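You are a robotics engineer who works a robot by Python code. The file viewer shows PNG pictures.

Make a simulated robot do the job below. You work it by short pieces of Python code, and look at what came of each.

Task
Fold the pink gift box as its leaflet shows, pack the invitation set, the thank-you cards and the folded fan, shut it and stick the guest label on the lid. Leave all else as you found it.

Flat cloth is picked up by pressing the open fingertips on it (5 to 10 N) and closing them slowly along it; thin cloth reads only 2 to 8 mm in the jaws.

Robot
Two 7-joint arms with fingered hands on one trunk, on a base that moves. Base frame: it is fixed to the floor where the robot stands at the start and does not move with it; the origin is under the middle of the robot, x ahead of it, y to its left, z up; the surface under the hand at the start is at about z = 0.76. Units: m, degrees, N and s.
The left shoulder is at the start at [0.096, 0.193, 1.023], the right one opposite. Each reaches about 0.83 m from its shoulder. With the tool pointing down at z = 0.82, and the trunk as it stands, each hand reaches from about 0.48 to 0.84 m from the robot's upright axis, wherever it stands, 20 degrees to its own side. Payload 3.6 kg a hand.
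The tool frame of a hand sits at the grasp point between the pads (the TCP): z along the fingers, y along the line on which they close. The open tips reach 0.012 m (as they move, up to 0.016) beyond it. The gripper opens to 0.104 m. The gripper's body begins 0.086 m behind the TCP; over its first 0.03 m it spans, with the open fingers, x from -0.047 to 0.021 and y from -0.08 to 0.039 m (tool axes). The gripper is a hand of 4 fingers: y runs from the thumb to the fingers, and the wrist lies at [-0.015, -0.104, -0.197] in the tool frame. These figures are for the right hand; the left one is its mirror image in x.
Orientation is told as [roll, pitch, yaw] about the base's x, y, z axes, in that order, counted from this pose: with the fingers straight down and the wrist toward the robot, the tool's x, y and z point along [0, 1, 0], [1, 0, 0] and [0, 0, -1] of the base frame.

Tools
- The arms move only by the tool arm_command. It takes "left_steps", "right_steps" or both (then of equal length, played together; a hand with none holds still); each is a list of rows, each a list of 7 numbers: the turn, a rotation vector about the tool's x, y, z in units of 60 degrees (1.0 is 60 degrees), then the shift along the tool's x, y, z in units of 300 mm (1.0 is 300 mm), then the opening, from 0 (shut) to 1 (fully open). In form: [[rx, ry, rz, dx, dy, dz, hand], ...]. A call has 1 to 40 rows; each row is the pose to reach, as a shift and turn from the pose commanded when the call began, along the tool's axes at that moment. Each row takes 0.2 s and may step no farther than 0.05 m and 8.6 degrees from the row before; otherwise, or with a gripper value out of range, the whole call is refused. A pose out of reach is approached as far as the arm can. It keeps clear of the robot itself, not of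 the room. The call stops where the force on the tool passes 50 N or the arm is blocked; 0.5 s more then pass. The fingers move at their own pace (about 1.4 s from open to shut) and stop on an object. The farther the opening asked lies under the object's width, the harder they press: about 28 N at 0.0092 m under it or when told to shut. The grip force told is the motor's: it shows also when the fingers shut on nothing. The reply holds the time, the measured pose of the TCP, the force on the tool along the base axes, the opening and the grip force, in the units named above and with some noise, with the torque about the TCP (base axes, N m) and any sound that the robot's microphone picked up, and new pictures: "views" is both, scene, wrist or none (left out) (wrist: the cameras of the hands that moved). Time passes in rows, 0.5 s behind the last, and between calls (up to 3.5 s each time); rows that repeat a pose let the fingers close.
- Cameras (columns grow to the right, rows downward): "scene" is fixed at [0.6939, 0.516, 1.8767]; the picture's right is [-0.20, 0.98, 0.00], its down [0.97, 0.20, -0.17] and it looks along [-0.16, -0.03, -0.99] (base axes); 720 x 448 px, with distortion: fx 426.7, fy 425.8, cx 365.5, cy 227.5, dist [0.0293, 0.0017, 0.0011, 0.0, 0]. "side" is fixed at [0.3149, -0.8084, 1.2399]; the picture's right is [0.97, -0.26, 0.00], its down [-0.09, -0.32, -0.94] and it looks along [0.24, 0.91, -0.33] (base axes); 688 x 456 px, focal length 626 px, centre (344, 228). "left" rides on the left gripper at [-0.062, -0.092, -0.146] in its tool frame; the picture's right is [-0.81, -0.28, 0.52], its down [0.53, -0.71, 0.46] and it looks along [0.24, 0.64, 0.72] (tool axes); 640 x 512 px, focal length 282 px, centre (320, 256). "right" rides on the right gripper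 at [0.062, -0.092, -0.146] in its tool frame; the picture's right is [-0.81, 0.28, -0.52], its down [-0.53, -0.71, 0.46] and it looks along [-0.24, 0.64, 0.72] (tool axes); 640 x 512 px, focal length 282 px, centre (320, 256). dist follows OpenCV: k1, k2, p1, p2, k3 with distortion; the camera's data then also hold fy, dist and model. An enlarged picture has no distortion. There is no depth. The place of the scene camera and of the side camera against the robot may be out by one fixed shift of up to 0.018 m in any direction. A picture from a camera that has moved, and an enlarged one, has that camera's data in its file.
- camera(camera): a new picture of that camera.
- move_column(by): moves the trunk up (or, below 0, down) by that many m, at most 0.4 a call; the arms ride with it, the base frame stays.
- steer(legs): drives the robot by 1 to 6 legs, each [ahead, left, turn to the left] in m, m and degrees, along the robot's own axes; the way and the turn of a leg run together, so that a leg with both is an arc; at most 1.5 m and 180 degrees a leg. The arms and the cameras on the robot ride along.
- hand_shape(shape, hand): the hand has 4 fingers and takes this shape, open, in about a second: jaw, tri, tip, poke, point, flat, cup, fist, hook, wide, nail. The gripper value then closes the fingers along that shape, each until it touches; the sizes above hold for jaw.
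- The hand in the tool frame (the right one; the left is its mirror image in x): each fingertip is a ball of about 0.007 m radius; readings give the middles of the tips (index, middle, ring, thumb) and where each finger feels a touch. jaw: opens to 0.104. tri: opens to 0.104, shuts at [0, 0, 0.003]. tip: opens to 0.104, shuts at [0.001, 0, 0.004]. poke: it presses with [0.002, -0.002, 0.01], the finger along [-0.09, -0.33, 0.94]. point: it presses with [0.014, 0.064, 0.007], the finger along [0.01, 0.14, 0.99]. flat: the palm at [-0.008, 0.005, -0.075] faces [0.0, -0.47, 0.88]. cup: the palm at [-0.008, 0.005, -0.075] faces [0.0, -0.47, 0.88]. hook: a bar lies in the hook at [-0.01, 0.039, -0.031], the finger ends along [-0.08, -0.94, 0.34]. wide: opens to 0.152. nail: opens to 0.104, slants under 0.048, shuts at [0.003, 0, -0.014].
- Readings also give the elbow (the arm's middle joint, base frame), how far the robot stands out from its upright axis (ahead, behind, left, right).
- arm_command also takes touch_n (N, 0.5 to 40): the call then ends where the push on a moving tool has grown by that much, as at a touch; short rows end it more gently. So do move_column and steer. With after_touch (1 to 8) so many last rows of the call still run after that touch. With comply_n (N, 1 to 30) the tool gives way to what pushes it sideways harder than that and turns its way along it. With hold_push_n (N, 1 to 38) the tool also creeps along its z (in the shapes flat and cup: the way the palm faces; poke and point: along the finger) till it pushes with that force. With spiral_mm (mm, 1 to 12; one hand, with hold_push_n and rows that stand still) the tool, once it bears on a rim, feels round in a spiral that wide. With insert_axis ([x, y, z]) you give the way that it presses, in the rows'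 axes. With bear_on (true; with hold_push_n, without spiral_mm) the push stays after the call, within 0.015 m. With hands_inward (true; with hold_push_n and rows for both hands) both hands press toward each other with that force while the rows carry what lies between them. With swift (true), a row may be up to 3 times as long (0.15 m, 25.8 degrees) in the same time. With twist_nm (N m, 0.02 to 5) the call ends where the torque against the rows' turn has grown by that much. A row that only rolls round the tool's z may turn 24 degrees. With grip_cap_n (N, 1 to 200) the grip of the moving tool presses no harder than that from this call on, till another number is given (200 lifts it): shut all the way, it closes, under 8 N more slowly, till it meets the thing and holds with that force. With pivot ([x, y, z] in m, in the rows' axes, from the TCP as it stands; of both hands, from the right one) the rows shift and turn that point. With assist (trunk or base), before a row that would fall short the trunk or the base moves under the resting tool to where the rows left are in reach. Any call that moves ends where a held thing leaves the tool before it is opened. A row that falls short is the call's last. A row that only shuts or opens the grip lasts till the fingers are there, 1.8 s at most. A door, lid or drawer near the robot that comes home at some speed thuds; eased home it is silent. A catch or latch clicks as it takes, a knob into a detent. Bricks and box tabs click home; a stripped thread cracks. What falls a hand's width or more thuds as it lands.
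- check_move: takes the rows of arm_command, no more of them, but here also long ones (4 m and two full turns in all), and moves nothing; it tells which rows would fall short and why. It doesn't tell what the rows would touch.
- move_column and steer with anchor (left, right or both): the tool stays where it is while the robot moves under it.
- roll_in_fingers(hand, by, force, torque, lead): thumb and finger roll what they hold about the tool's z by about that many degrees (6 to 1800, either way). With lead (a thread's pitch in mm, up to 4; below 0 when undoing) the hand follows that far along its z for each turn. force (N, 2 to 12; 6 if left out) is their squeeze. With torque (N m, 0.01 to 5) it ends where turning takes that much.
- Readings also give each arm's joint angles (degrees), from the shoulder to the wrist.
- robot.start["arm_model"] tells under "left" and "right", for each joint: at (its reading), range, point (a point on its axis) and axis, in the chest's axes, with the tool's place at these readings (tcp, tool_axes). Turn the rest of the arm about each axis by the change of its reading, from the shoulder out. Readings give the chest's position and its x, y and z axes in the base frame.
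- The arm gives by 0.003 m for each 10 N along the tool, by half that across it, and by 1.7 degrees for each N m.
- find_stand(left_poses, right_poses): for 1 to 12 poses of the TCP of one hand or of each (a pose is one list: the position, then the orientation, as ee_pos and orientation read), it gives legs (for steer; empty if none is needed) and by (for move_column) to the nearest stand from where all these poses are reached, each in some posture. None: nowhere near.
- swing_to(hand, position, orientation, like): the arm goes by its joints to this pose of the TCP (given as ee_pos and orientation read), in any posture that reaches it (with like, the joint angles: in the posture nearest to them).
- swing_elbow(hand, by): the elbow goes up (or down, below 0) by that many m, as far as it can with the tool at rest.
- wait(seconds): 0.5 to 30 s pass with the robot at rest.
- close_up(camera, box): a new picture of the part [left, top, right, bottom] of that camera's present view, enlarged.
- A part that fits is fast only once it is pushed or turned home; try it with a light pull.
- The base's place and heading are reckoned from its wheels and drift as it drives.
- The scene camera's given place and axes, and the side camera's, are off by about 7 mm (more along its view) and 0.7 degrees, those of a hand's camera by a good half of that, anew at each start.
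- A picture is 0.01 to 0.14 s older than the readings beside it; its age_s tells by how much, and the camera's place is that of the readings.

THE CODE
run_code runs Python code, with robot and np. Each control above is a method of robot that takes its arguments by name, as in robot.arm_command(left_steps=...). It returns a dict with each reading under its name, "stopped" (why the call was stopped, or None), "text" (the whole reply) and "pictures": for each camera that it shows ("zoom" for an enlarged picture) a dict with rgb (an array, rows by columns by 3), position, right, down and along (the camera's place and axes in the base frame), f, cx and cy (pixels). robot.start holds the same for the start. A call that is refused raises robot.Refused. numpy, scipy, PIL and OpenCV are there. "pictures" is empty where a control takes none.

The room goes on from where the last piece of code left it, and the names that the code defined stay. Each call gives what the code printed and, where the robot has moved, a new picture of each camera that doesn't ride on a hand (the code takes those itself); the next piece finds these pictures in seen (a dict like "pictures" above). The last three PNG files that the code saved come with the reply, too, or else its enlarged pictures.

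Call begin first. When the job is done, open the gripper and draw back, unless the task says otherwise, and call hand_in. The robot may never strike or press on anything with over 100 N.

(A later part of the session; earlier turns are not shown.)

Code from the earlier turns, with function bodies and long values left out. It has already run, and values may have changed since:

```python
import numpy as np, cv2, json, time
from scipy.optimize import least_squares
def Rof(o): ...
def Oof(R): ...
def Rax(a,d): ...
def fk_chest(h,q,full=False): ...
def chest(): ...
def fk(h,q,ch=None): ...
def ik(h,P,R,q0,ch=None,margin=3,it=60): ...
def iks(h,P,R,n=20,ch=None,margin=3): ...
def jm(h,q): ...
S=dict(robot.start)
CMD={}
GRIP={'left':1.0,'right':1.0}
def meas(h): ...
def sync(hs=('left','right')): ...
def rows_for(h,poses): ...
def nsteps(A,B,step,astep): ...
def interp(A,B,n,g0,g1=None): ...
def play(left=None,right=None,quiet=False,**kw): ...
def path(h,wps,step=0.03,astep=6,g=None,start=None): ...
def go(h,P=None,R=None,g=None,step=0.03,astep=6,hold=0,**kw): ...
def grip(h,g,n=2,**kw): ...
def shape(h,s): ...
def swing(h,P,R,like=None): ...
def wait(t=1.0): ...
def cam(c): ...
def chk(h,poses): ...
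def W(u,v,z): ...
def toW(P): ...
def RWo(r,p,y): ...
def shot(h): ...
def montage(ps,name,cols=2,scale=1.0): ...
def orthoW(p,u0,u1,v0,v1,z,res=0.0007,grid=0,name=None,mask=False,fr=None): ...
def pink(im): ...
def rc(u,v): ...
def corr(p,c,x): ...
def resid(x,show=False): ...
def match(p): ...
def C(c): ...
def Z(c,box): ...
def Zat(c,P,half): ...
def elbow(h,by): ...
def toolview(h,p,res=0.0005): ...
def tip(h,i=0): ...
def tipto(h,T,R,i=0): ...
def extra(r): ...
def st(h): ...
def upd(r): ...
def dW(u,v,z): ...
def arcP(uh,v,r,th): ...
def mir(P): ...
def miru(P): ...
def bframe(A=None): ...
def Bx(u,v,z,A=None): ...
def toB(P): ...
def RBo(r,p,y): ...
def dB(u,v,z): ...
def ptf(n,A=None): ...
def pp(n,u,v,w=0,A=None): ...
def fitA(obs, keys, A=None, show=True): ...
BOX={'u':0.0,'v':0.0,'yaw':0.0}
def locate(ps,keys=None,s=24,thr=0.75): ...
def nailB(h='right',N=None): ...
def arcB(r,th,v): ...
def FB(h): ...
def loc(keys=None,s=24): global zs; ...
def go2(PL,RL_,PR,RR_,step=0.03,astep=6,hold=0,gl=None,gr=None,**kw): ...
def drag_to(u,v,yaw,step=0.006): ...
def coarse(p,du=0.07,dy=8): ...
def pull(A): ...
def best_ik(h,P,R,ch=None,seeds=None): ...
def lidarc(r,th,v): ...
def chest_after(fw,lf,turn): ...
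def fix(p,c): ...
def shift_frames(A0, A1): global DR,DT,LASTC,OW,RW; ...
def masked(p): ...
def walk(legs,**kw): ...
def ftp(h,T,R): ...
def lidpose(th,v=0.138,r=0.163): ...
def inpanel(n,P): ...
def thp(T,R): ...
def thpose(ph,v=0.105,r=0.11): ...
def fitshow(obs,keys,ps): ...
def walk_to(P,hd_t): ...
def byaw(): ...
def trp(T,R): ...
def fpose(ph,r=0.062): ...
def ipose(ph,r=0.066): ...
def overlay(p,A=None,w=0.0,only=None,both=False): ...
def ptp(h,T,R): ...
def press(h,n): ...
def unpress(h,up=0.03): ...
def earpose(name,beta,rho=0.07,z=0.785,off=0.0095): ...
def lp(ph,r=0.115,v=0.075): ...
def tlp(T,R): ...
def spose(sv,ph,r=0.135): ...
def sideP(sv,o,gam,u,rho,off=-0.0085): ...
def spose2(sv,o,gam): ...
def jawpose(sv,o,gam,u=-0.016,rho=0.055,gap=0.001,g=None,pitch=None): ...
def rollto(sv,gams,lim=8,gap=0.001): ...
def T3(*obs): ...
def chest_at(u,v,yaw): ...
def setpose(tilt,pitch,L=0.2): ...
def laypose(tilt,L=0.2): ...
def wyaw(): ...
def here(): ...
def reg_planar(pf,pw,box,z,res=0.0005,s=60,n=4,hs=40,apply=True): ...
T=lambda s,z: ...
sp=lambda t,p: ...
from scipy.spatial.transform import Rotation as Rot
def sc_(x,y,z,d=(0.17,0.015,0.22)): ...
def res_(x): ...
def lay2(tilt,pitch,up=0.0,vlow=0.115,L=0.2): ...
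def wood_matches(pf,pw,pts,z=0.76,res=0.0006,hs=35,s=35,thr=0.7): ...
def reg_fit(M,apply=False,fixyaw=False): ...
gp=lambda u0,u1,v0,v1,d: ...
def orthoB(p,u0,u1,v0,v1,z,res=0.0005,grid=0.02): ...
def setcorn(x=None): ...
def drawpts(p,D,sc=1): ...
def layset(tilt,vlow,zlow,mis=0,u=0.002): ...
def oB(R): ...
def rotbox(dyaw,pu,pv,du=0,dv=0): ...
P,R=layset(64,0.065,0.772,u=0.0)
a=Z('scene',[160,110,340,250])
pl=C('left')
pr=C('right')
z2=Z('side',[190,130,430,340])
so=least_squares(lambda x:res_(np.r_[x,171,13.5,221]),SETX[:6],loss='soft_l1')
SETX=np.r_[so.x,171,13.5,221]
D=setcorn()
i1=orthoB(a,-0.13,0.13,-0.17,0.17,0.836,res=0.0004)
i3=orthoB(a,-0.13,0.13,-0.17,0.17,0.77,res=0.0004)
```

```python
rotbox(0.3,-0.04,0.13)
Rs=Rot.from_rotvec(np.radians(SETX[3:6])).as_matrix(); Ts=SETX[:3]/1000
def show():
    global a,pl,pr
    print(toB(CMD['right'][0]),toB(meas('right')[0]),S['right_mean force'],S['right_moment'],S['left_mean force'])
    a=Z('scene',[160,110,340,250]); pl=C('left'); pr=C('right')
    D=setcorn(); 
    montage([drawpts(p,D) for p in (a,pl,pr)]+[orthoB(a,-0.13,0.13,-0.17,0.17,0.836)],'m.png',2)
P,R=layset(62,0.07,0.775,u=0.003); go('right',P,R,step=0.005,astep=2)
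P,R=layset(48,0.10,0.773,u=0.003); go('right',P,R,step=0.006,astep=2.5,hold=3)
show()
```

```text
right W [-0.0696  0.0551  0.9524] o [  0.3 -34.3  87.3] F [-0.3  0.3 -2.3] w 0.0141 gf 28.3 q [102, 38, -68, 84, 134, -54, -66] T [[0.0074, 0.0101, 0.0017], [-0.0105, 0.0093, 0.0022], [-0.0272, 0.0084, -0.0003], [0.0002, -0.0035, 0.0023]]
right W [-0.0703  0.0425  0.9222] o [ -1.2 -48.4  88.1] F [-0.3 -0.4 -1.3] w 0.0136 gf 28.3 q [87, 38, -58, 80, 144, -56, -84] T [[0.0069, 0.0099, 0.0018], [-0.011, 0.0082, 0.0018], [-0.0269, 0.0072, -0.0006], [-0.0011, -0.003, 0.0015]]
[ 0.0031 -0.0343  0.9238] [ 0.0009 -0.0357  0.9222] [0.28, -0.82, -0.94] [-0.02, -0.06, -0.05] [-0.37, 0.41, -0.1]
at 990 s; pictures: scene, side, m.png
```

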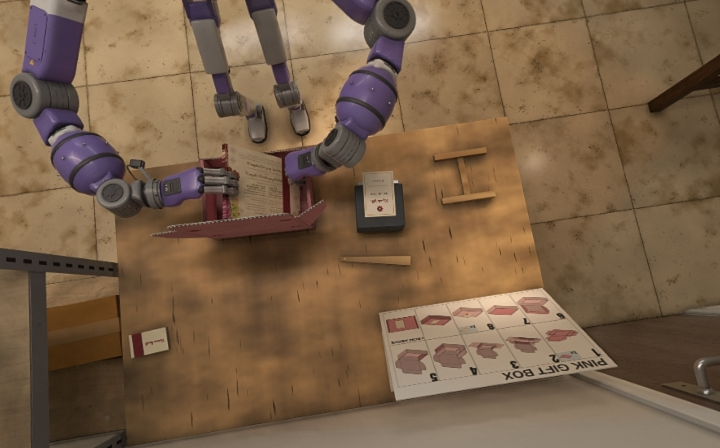

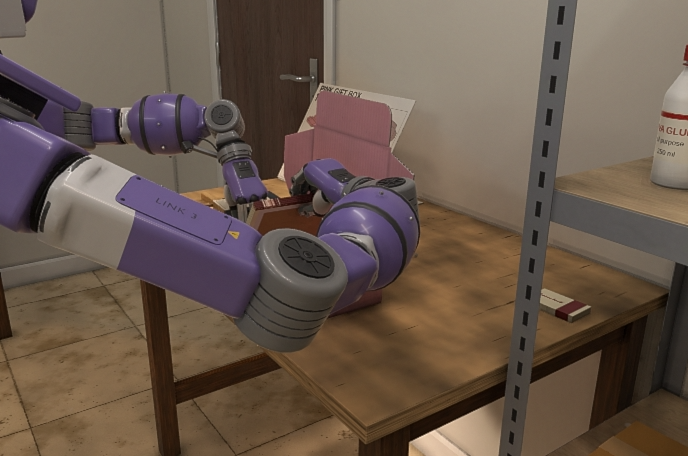

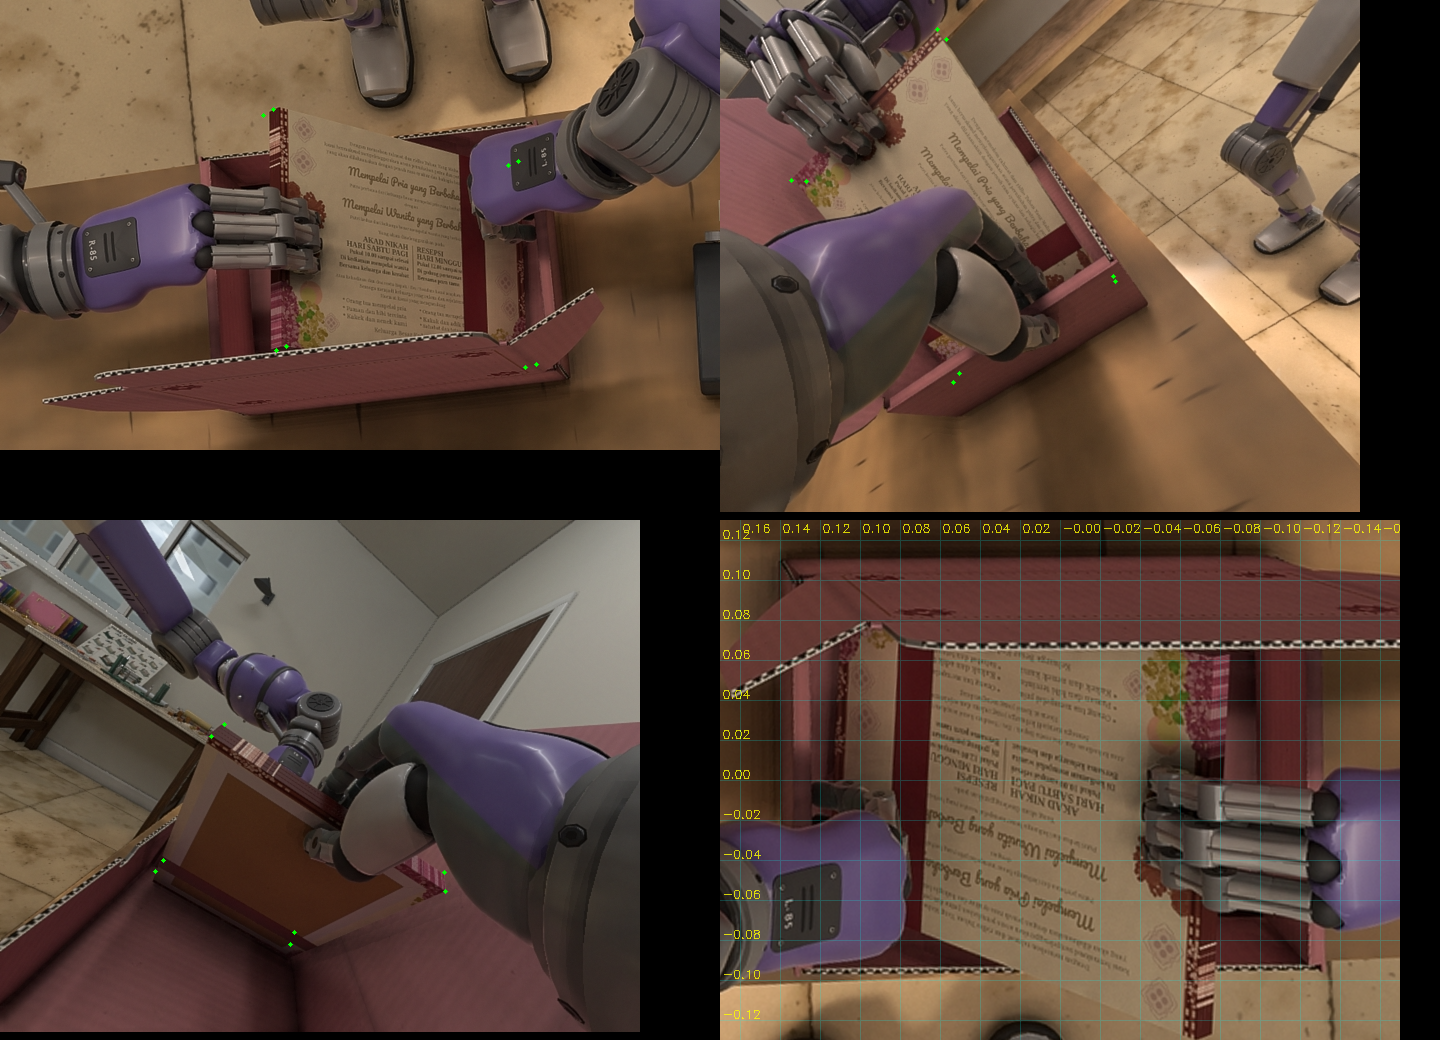

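```python
print('elbow',toW(S['right_elbow']).round(3))
def gpose(t,vlow,pitch,u=0.002,yaw=92,L=0.2015):
    t=np.radians(t); R=RBo(0,pitch,yaw)
    G=Bx(u,vlow-L*np.cos(t)+0.007*np.sin(t),0.763+L*np.sin(t)+0.007*np.cos(t))
    return G-R@np.array([0,0.003,0.002]),R
sync('right')
play(right=path('right',[gpose(44,0.104,-46),gpose(37,0.112,-45)],step=0.005,astep=2)+[(*gpose(37,0.112,-45),0.0)]*3)
print(S['right_mean force'],S['left_mean force'],'elbow',toW(S['right_elbow']).round(3))
play(right=path('right',[gpose(32,0.115,-43),gpose(27.5,0.117,-42)],step=0.005,astep=2)+[(*gpose(27.5,0.117,-42),0.0)]*3)
print('elbow',toW(S['right_elbow']).round(3))
show()
```

```text
elbow [-0.326 -0.301  0.972]
right W [-0.0698  0.0292  0.8923] o [  0.2 -45.3  85.6] F [ 1.2 -4.2  3.1] w 0.0133 gf 27.7 q [85, 39, -58, 79, 142, -56, -84] T [[0.0079, 0.008, 0.0024], [-0.0106, 0.0077, 0.003], [-0.0274, 0.0071, 0.0012], [0.001, -0.0038, 0.001]]
[2.66, -3.58, 2.71] [-1.25, 1.87, 0.01] elbow [-0.335 -0.309  0.971]
right W [-0.0714  0.016   0.8652] o [ -0.3 -42.9  85.7] F [ 0.2 -5.5  4.1] w 0.0141 gf 27.8 q [84, 39, -58, 77, 140, -58, -86] T [[0.005, 0.0075, 0.0033], [-0.0086, 0.0089, 0.0065], [-0.0275, 0.0062, 0.0026], [-0.0005, -0.0064, -0.0004]]
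elbow [-0.338 -0.31   0.963]
[ 0.0021 -0.0621  0.8617] [ 0.0027 -0.0622  0.8652] [3.02, -4.71, 4.02] [0.4, 0.05, 0.09] [-1.17, 2.73, -0.15]
at 994 s; pictures: scene, side, m.png
```

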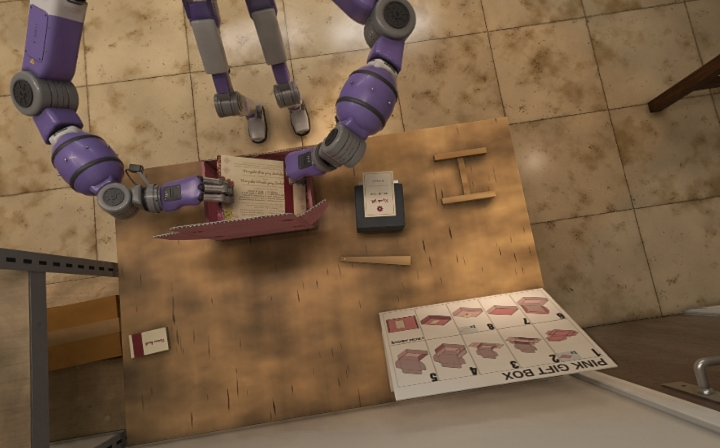

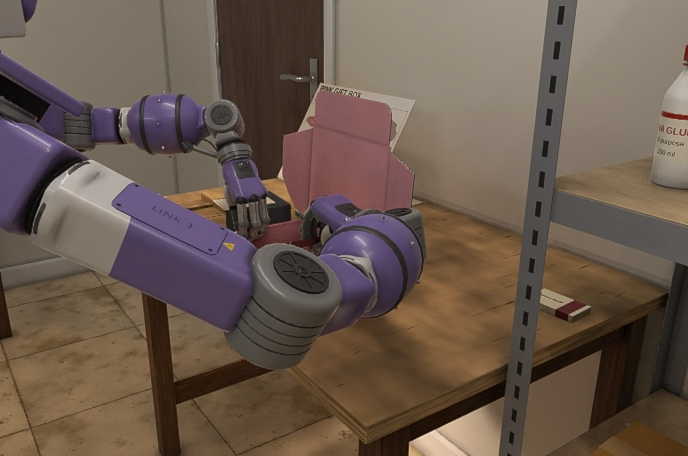

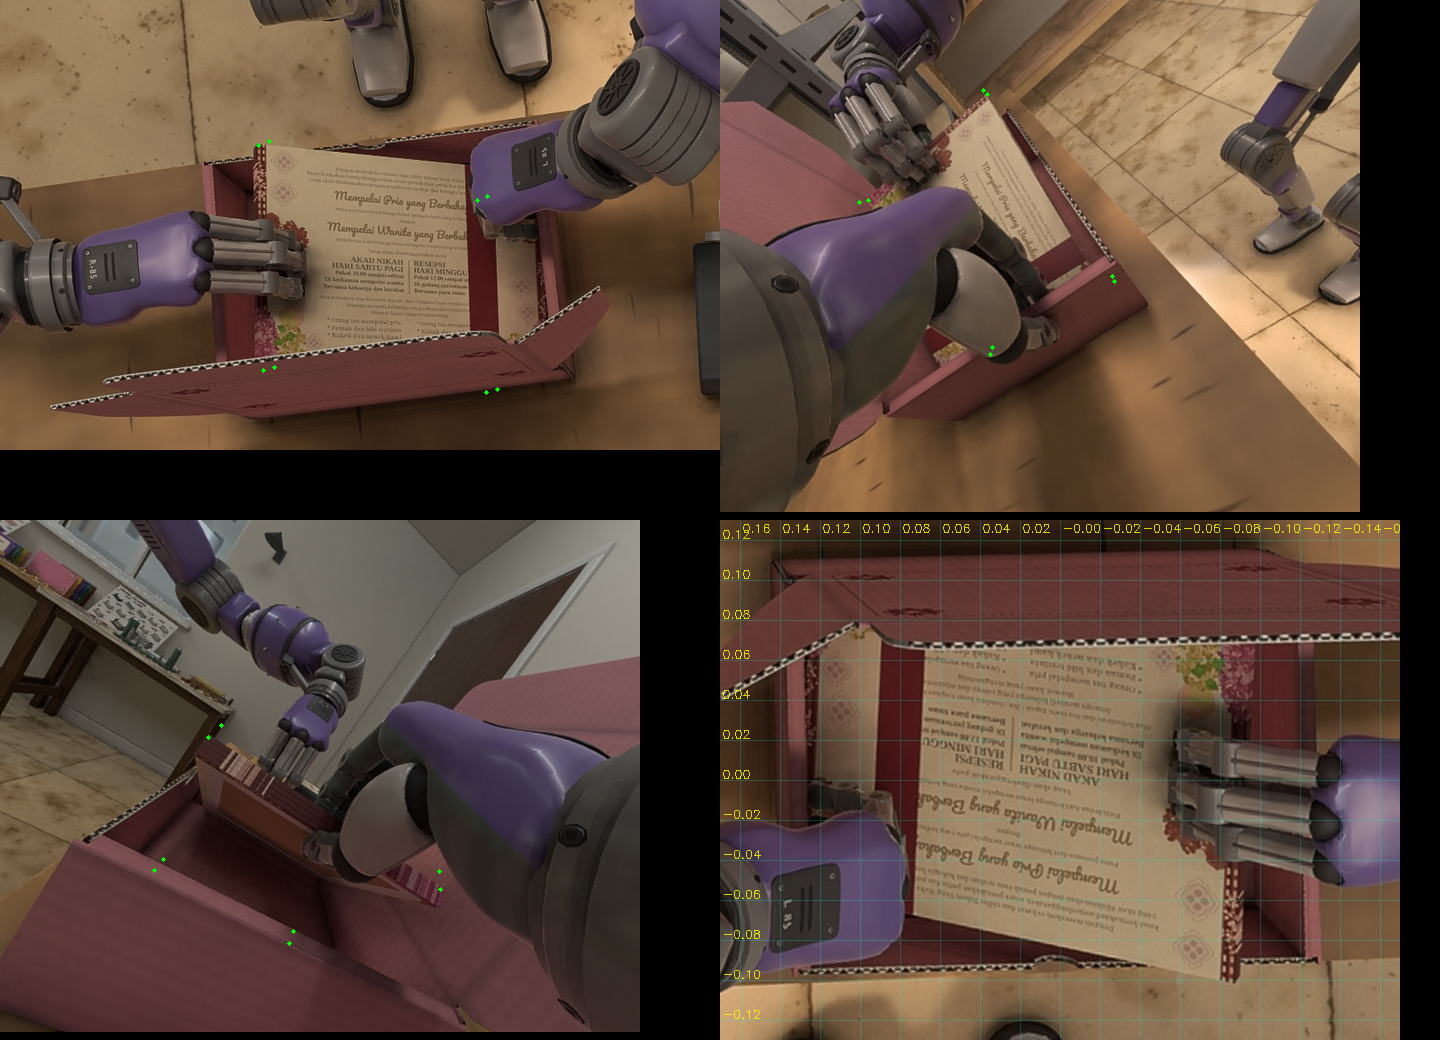

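```python
rotbox(1.3,-0.04,0.13)
P,R=gpose(27.5,0.112,-42,u=0.003); P=P+[0,0,0.002]
go('right',P,R,step=0.003,hold=3)
print(S['right_mean force'],S['left_mean force'])
th0=toB(tip('right',3)); print('thumb',th0)
def thpose(v,z,pitch,w,u=0.003,yaw=91):
    R=RBo(0,pitch,yaw); return (Bx(u,v,z)-R@np.array([0,-(w/2+0.0075),0.003]),R,w/0.104)
wp=[thpose(th0[1],th0[2],-42,0.0135),thpose(th0[1],th0[2],-42,0.024),thpose(th0[1]-0.002,th0[2]-0.004,-39,0.036)]
rows=[]
for A_,B_ in zip(wp[:-1],wp[1:]):
    for k,(P,R,_) in enumerate(interp(A_[:2],B_[:2],4,0.0),1): rows.append((P,R,A_[2]+(B_[2]-A_[2])*k/4))
play(right=rows+[rows[-1]]*3)
print('thumb',toB(tip('right',3)))
show()
```

```text
right W [-0.0681  0.014   0.866 ] o [  0.2 -42.7  87.1] F [-0.6 -0.9  0.6] w 0.0143 gf 28.1 q [85, 38, -58, 74, 140, -61, -86] T [[0.005, 0.0083, 0.0027], [-0.0097, 0.0085, 0.0062], [-0.027, 0.0063, 0.0023], [0.0018, -0.0062, 0.0006]]
[0.16, 0.08, 0.59] [-0.24, 0.3, 0.14]
thumb [ 0.0009 -0.0707  0.8573]
right W [-0.0656  0.0251  0.8716] o [  0.3 -39.   86.1] F [ 0.5 -1.1  0.1] w 0.0387 gf 0.0 q [88, 38, -62, 77, 137, -57, -81] T [None, None, None, [-0.0006, -0.0262, -0.0167]]
thumb [ 0.0033 -0.0726  0.8528]
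[ 0.0027 -0.0548  0.8717] [ 0.0033 -0.0535  0.8716] [0.61, -1.08, -0.56] [-0.04, -0.02, -0.02] [-0.04, 0.38, -0.19]
at 998 s; pictures: scene, side, m.png
```

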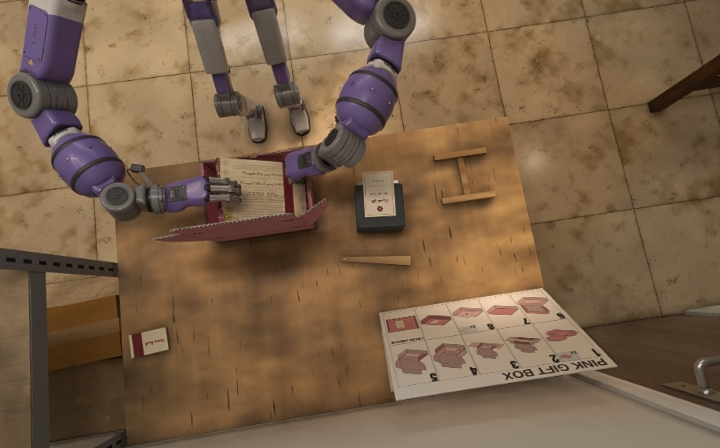

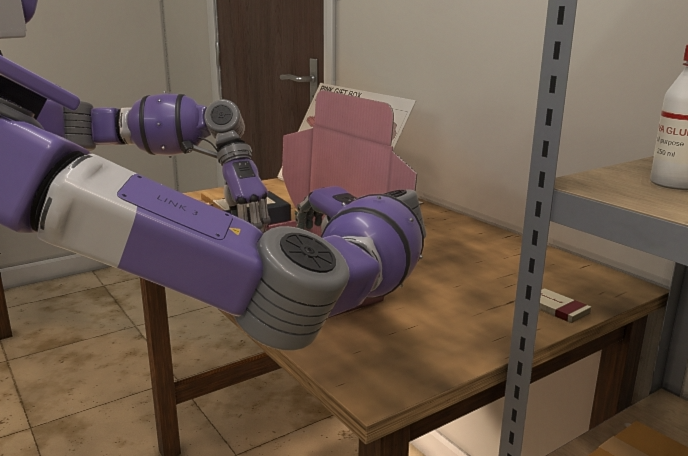

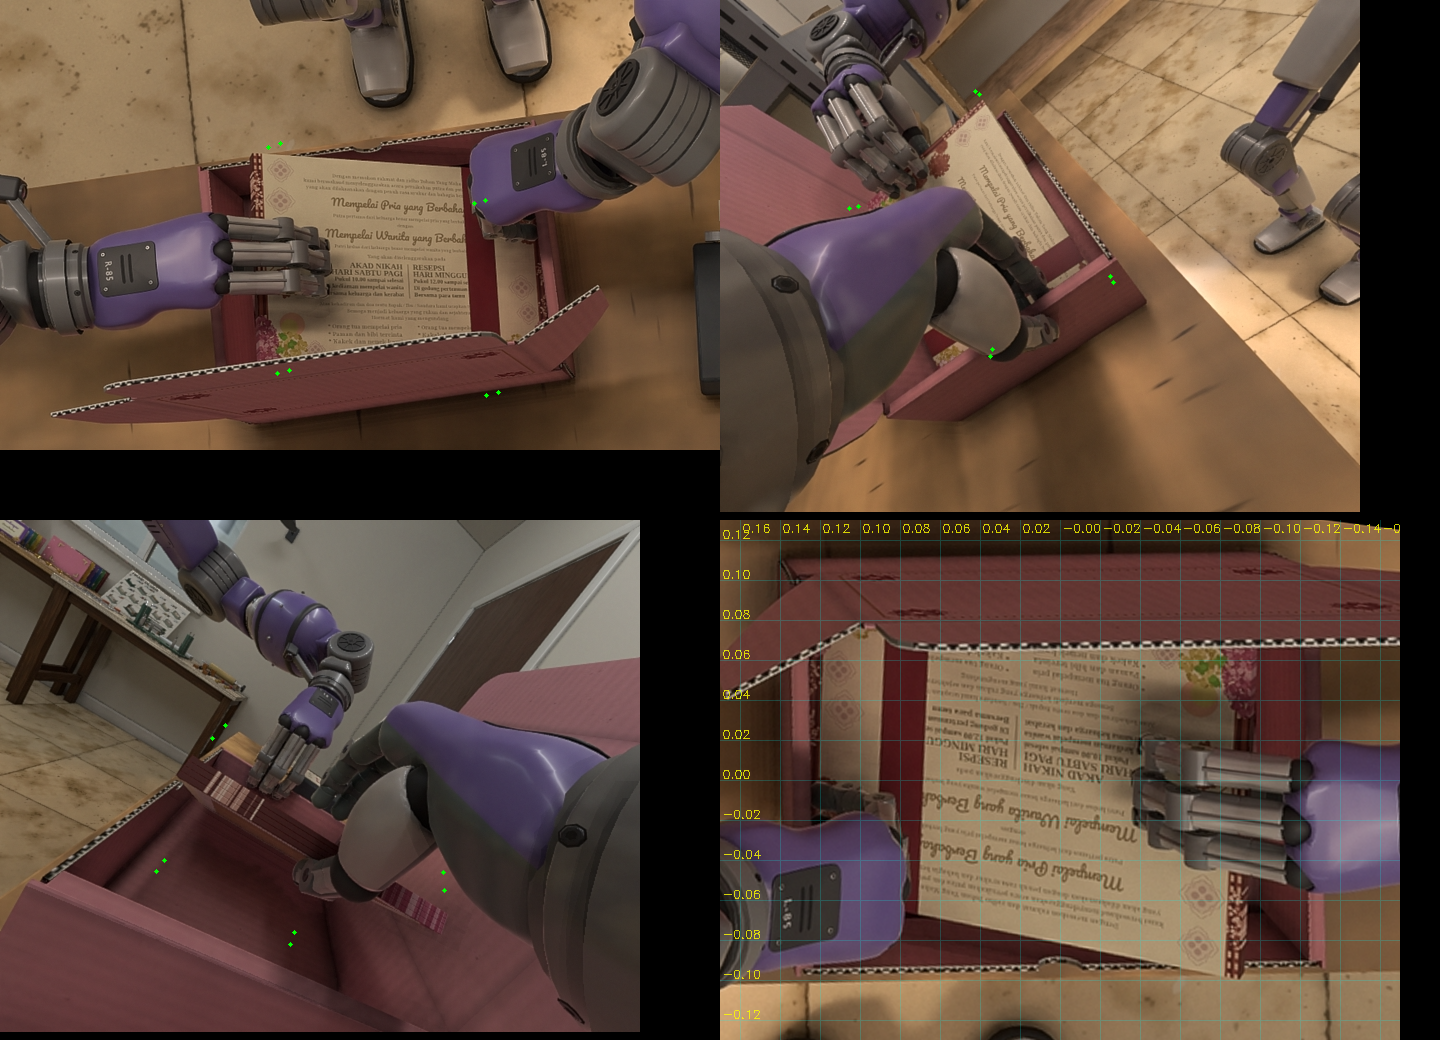

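```python
rotbox(0.6,-0.04,0.13)
def thrun(wp,n=6,hold=3,**kw):
    rows=[]
    for A_,B_ in zip(wp[:-1],wp[1:]):
        for k,(P,R,_) in enumerate(interp(A_[:2],B_[:2],n,0.0),1): rows.append((P,R,min(1.0,A_[2]+(B_[2]-A_[2])*k/n)))
    play(right=rows+[rows[-1]]*hold,**kw)
    print('thumb',toB(tip('right',3)),S['right_mean force'])
    t=S.get('right_touch'); Pm,Rm=meas('right')
    if t: print([None if x is None else toB(Pm+Rm@np.array(x)).round(4) for x in t])
cur=(*CMD['right'],GRIP['right'])
w1=thpose(-0.083,0.835,-28,0.060,u=0.002); w2=thpose(-0.092,0.818,-20,0.085,u=0.002)
thrun([cur,w1])
thrun([w1,w2])
show()
```

```text
right W [-0.0651  0.029   0.8562] o [  0.5 -28.   86.5] F [-0.1 -2.6 -0.5] w 0.0608 gf 0.1 q [94, 37, -68, 78, 128, -55, -72] T [None, None, None, [0.0001, -0.036, -0.0193]]
thumb [ 0.0022 -0.0822  0.8356] [1.21, -1.98, -0.5]
[None, None, None, array([ 0.0023, -0.0908,  0.8563])]
right W [-0.0654  0.0329  0.8381] o [  0.3 -19.8  86.9] F [ 0.8 -4.6 -0.2] w 0.083 gf 0.1 q [99, 36, -75, 79, 121, -54, -66] T [None, None, None, [0.0011, -0.044, -0.0202]]
thumb [ 0.0025 -0.093   0.818 ] [2.07, -3.33, 0.2]
[None, None, None, array([ 0.001 , -0.0944,  0.8422])]
[ 0.0012 -0.046   0.8379] [ 0.0009 -0.0461  0.8381] [2.07, -3.33, 0.2] [0.01, 0.02, 0.04] [-1.21, 2.33, 0.49]
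at 1002 s; pictures: scene, side, m.png
```

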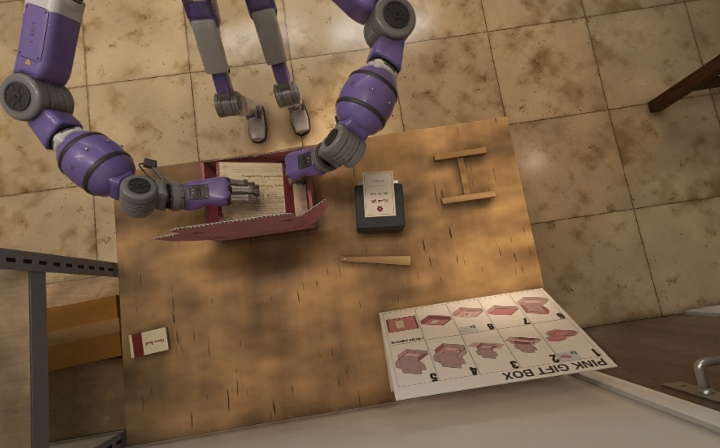

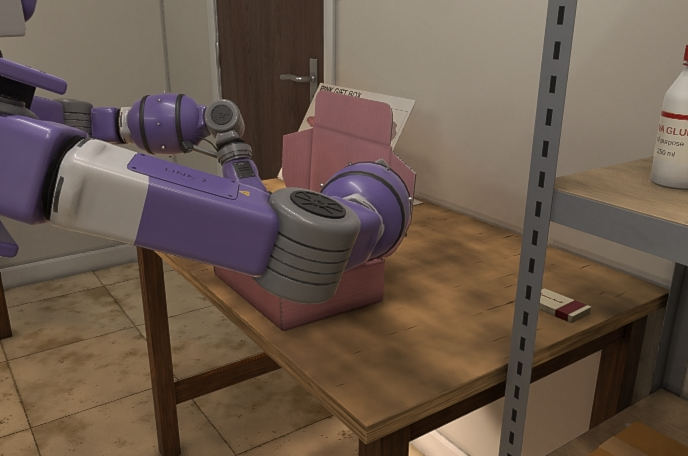

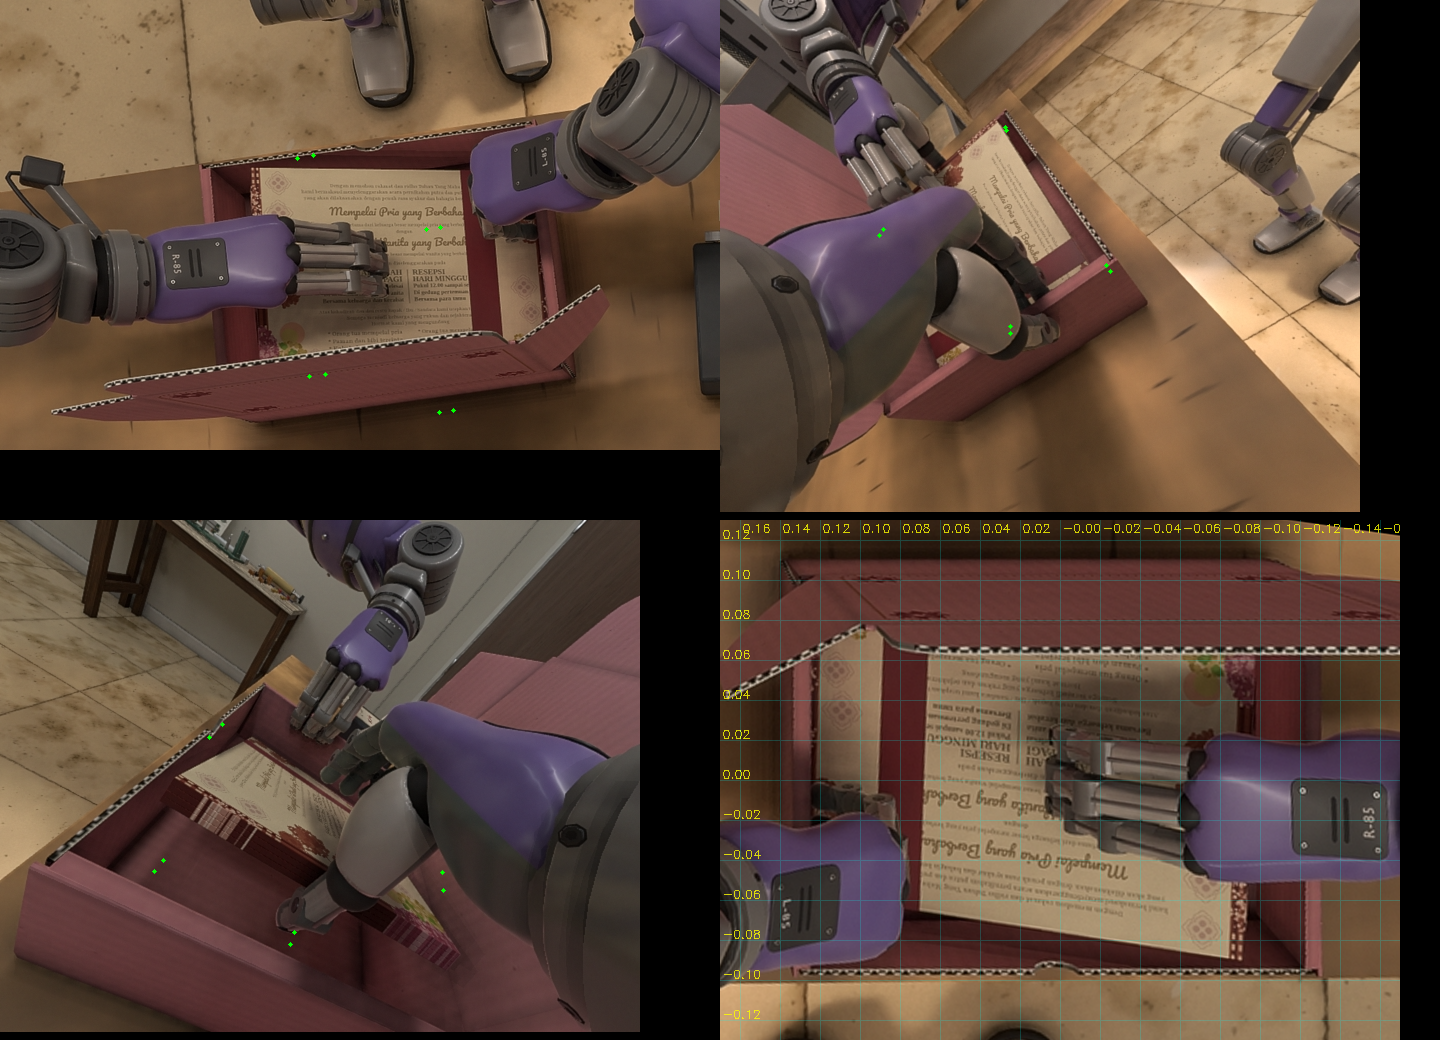

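```python
w3=thpose(-0.1055,0.803,-12,0.102,u=0.002); w4=thpose(-0.1105,0.790,-8,0.102,u=0.002)
thrun([w2,w3],n=8)
print(S['left_mean force'])
thrun([w3,w4],n=8,touch_n=4)
show()
```

```text
right W [-0.0663  0.0306  0.8192] o [  0.1 -11.9  86.6] F [-0.5 -2.2 -1. ] w 0.0926 gf 0.0 q [102, 34, -79, 79, 114, -54, -59] T [None, None, None, [0.001, -0.0502, -0.0052]]
thumb [ 0.0001 -0.1034  0.8059] [1.13, -1.84, -0.7]
[None, None, None, array([ 0.0001, -0.0987,  0.8139])]
[-1.19, 2.34, 0.22]
right W [-0.0652  0.0293  0.8011] o [ 0.3 -8.  86.5] F [0.4 0.  0.5] w 0.0976 gf 0.1 q [102, 33, -81, 78, 111, -55, -58] T None
thumb [ 0.0021 -0.1067  0.7909] [0.21, -0.39, -0.22]
[ 0.001  -0.053   0.8011] [ 0.0015 -0.0497  0.8011] [0.21, -0.39, -0.22] [0.01, 0.0, 0.0] [-0.95, 0.94, 0.13]
at 1008 s; pictures: scene, side, m.png
```

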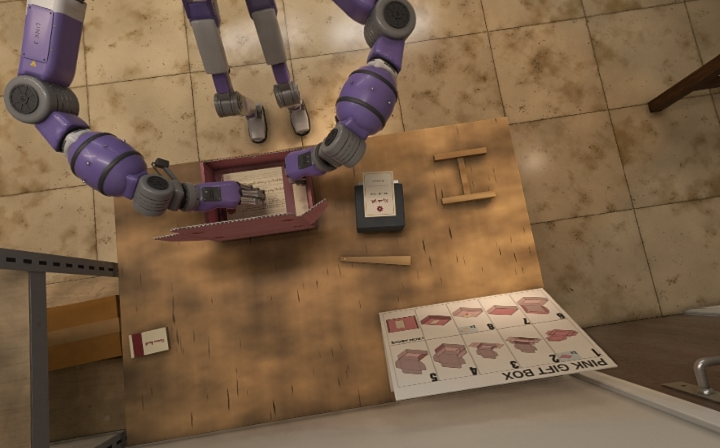

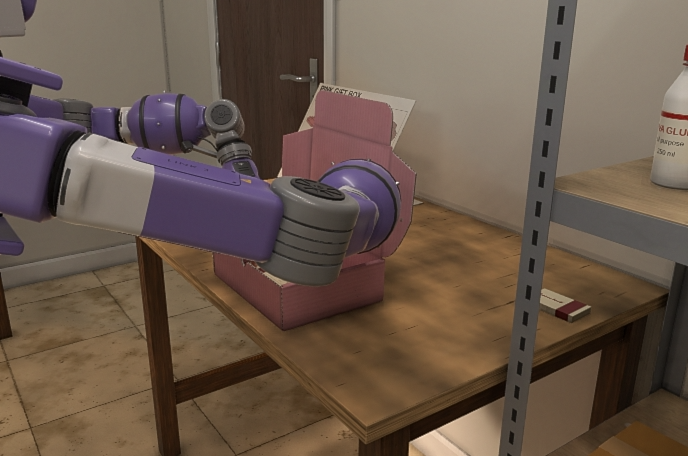

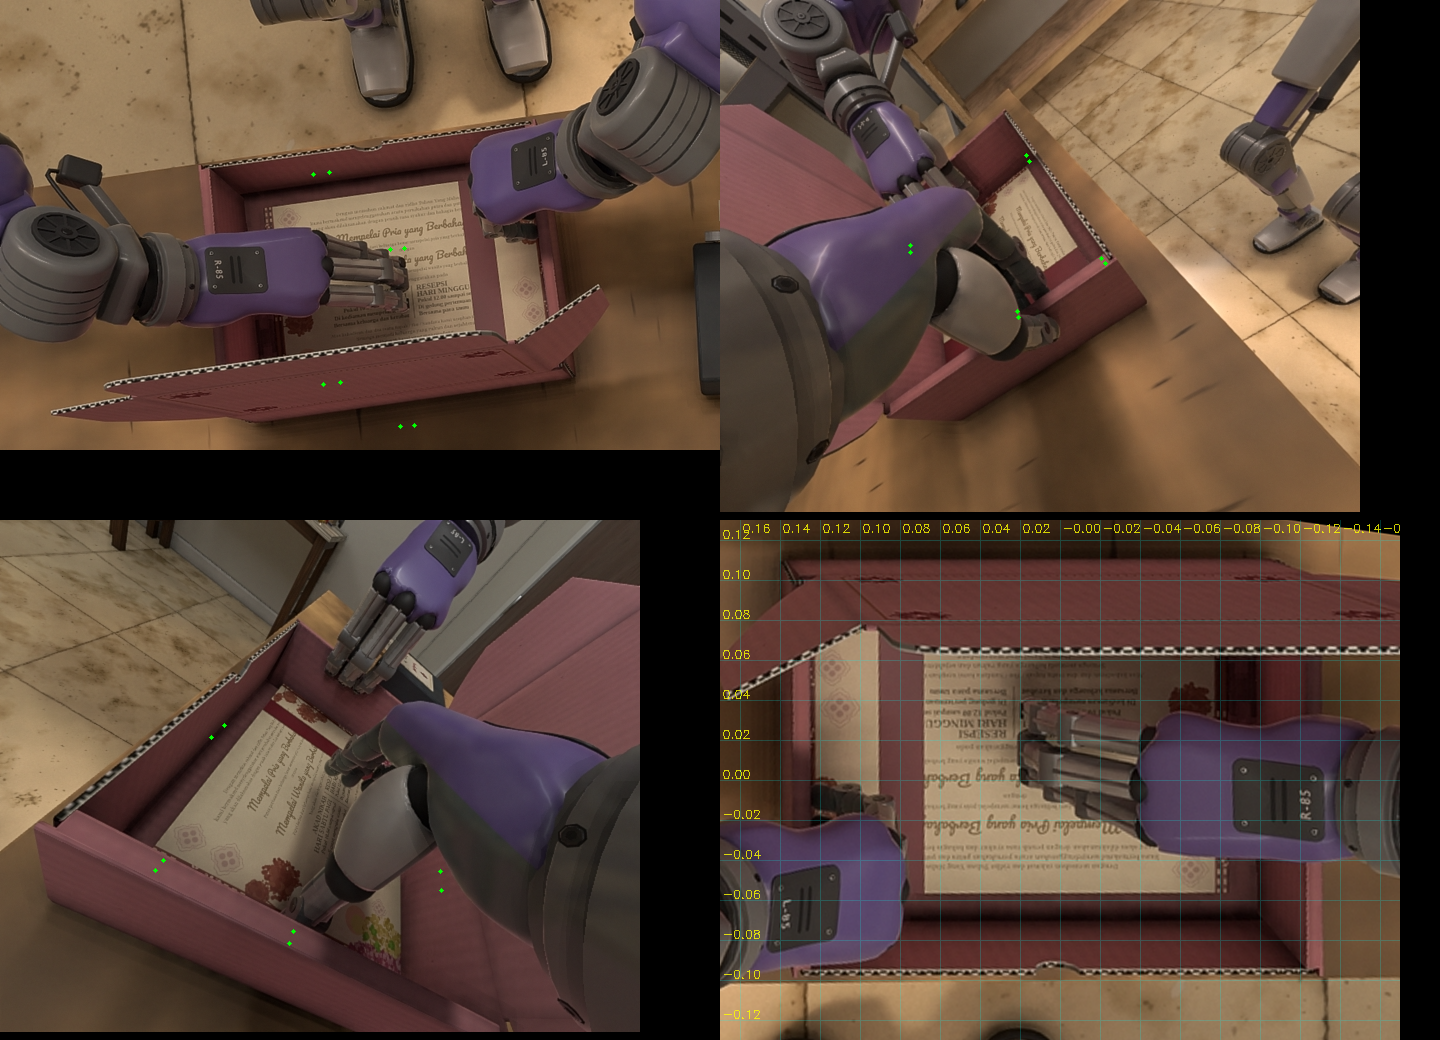

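```python
sync('right')
go('right',CMD['right'][0]+dB(0,0.008,0.005),CMD['right'][1],step=0.005)
go('right',Bx(-0.01,-0.02,0.88),RBo(0,-5,80),g=0.5)
go('right',Bx(-0.06,-0.12,0.95),RBo(0,-5,50),g=0.5)
a=Z('scene',[180,120,340,250]); pr=C('right'); 
i1=orthoB(a,-0.13,0.13,-0.17,0.17,0.777,res=0.0004); i2=orthoB(masked(pr),-0.13,0.13,-0.17,0.17,0.777,res=0.0004)
i3=orthoB(a,-0.13,0.13,-0.17,0.17,0.836,res=0.0004)
montage([i1,i2,i3,pr['rgb']],'m.png',2)
```

```text
right W [-0.066   0.0338  0.8056] o [ 0.3 -8.  86.5] F [ 0.5 -0.3  0.1] w 0.0973 gf 0.1 q [104, 32, -83, 78, 112, -54, -57] T None
right W [-0.0749  0.0569  0.8784] o [-0.2 -4.9 75.6] F [0.8 0.1 0.2] w 0.0552 gf 0.2 q [115, 34, -88, 92, 101, -50, -26] T None
right W [-0.1302 -0.0389  0.9471] o [-0.4 -5.  45.7] F [ 0.6 -1.1 -0.3] w 0.0515 gf 0.2 q [126, 58, -90, 122, 78, -52, 23] T None
at 1011 s; pictures: scene, side, m.png
```

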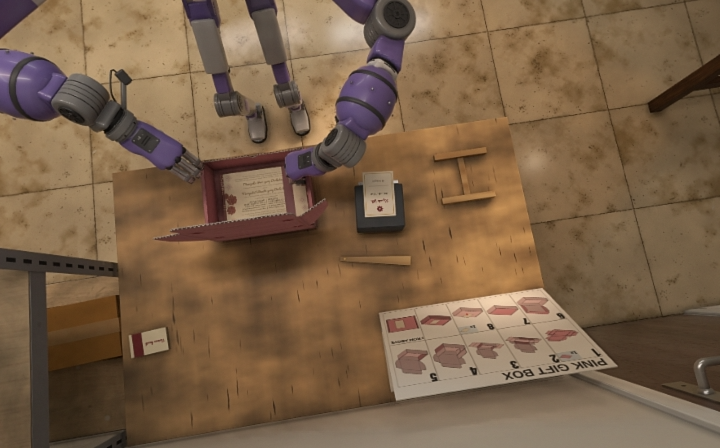

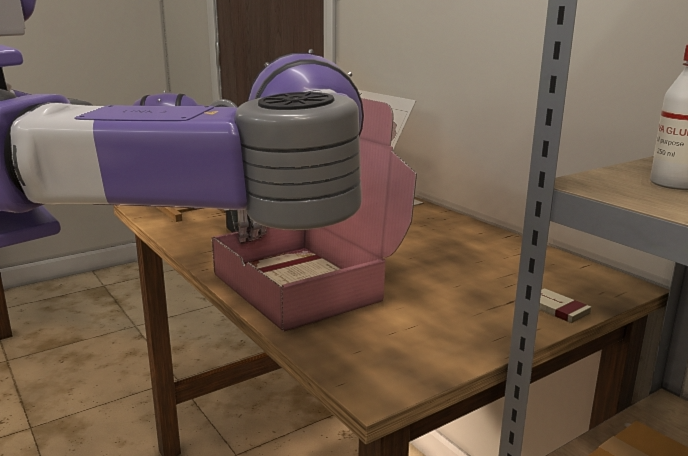

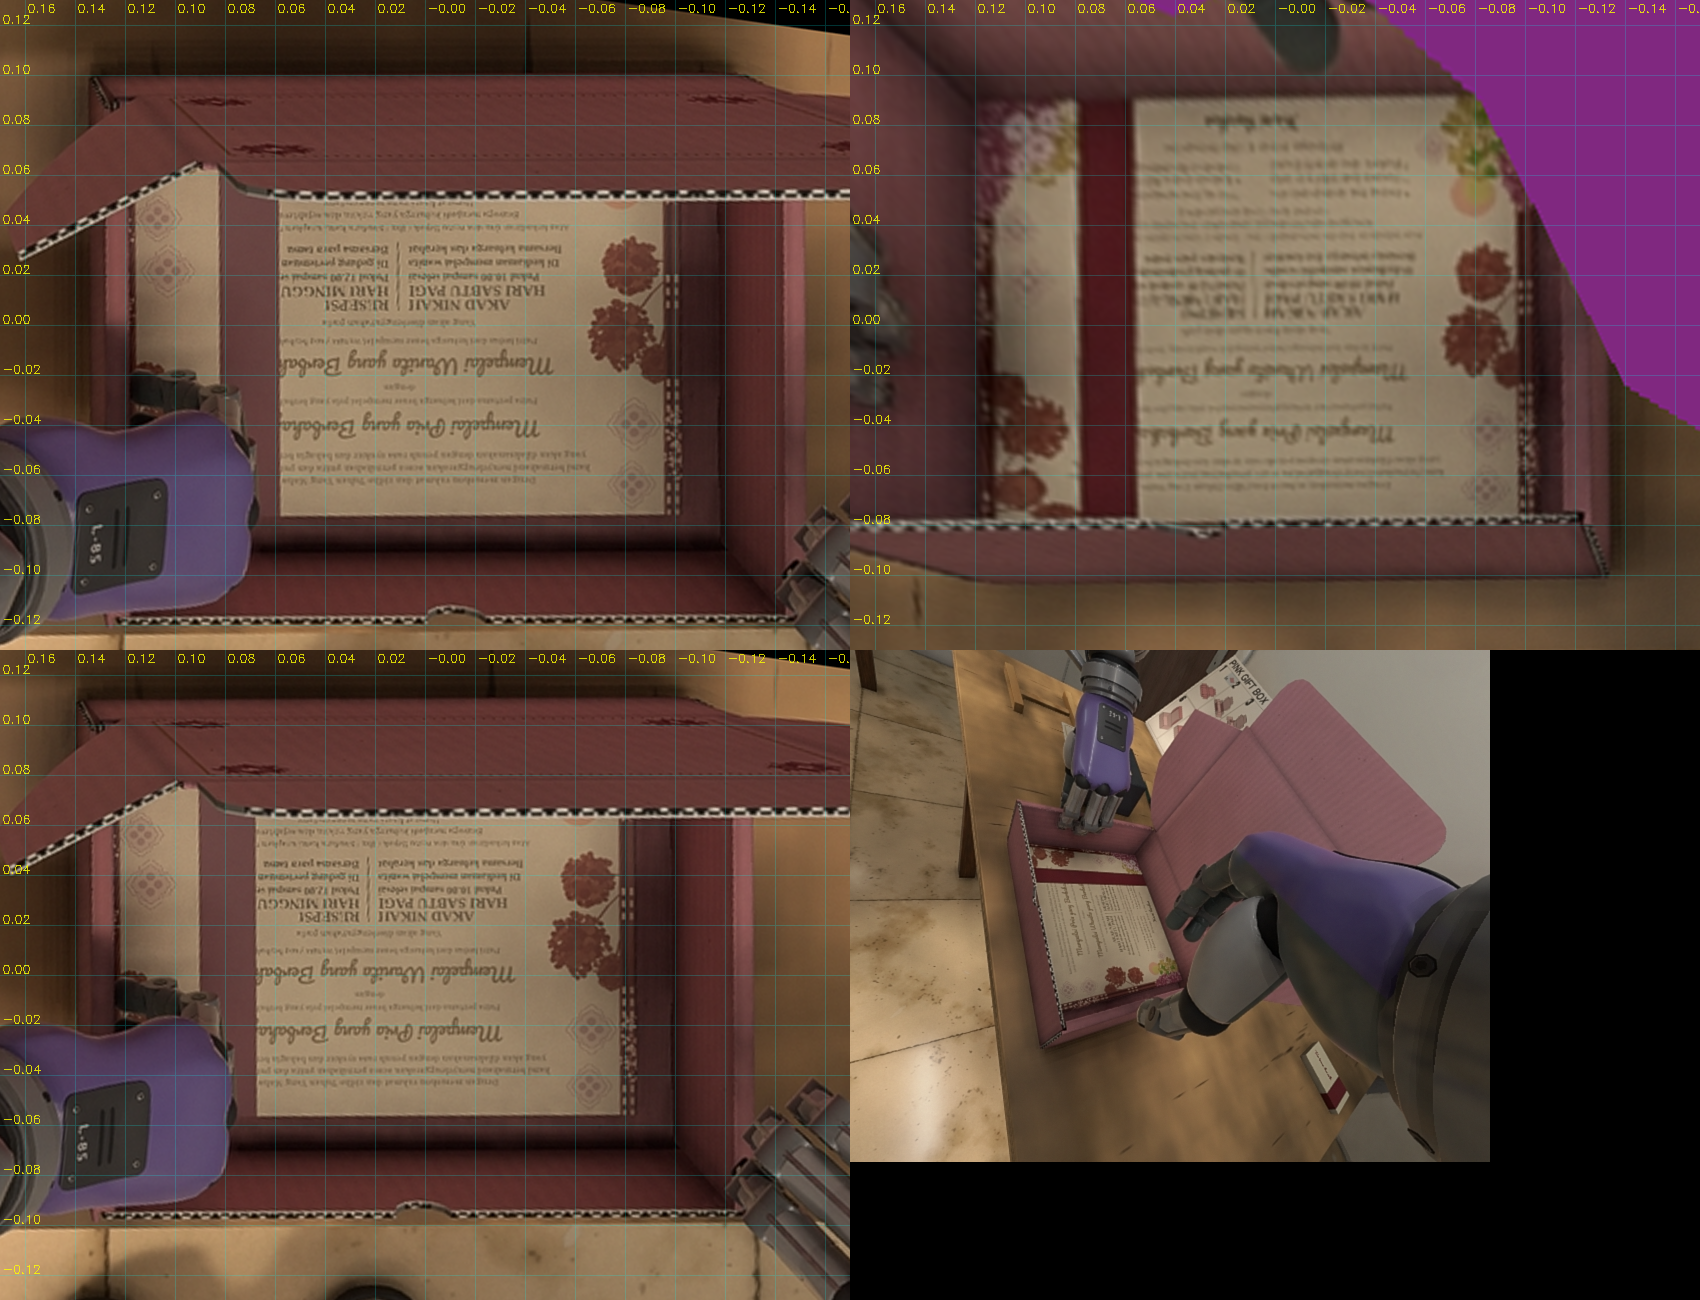

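```python
R=RBo(0,0,75)
go('right',Bx(0,-0.02,0.88),R,g=0.9)
go('right',Bx(0.005,-0.012,0.80),R)
go('right',Bx(0.005,-0.012,0.78),R,step=0.003,touch_n=3)
P,R=CMD['right']; print(toB(P))
rows=[(P,R,0.9)]*3+[(P+dB(0,-0.0095*k/8,0),R,0.9) for k in range(1,9)]+[(P+dB(0,-0.0095,0),R,0.9)]*3
play(right=rows,hold_push_n=6)
print(S['right_mean force'],S['left_mean force'])
a=Z('scene',[180,120,340,250])
i1=orthoB(a,-0.13,0.13,-0.17,0.17,0.777,res=0.0004); i3=orthoB(a,-0.13,0.13,-0.17,0.17,0.836,res=0.0004)
montage([i1,i3],'m.png',2)
```

```text
right W [-0.0647  0.0548  0.8805] o [ 0.   0.3 70.9] F [1.1 0.4 0.4] w 0.0946 gf 0.1 q [117, 31, -89, 89, 97, -53, -18] T None
right W [-0.0585  0.0655  0.7993] o [ 0.   0.1 70.7] F [-0.4  0.5 -0.2] w 0.0945 gf 0.0 q [110, 28, -93, 83, 94, -46, -22] T None
  stopped: stopped in row 7 (right hand): the force on the tool changed by as much as was asked; the commanded pose now lies on the row's line, as far along as the tool got
right W [-0.0605  0.0643  0.7875] o [-0.1 -0.  70.6] F [ 0.7 -0.2  0.8] w 0.0948 gf 0.0 q [109, 28, -93, 83, 92, -45, -22] T [None, [-0.0083, 0.0563, 0.0122], None, None]
[ 0.0034 -0.0145  0.7875]
right W [-0.0595  0.058   0.7872] o [-0.2 -0.8 70.7] F [0.4 0.4 7.2] w 0.0947 gf 0.1 q [108, 29, -92, 84, 93, -44, -24] T [None, [-0.009, 0.0549, 0.0123], None, None]
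[-0.63, 1.83, 6.49] [0.63, -0.45, -0.22]
at 1019 s; pictures: scene, side, m.png
```

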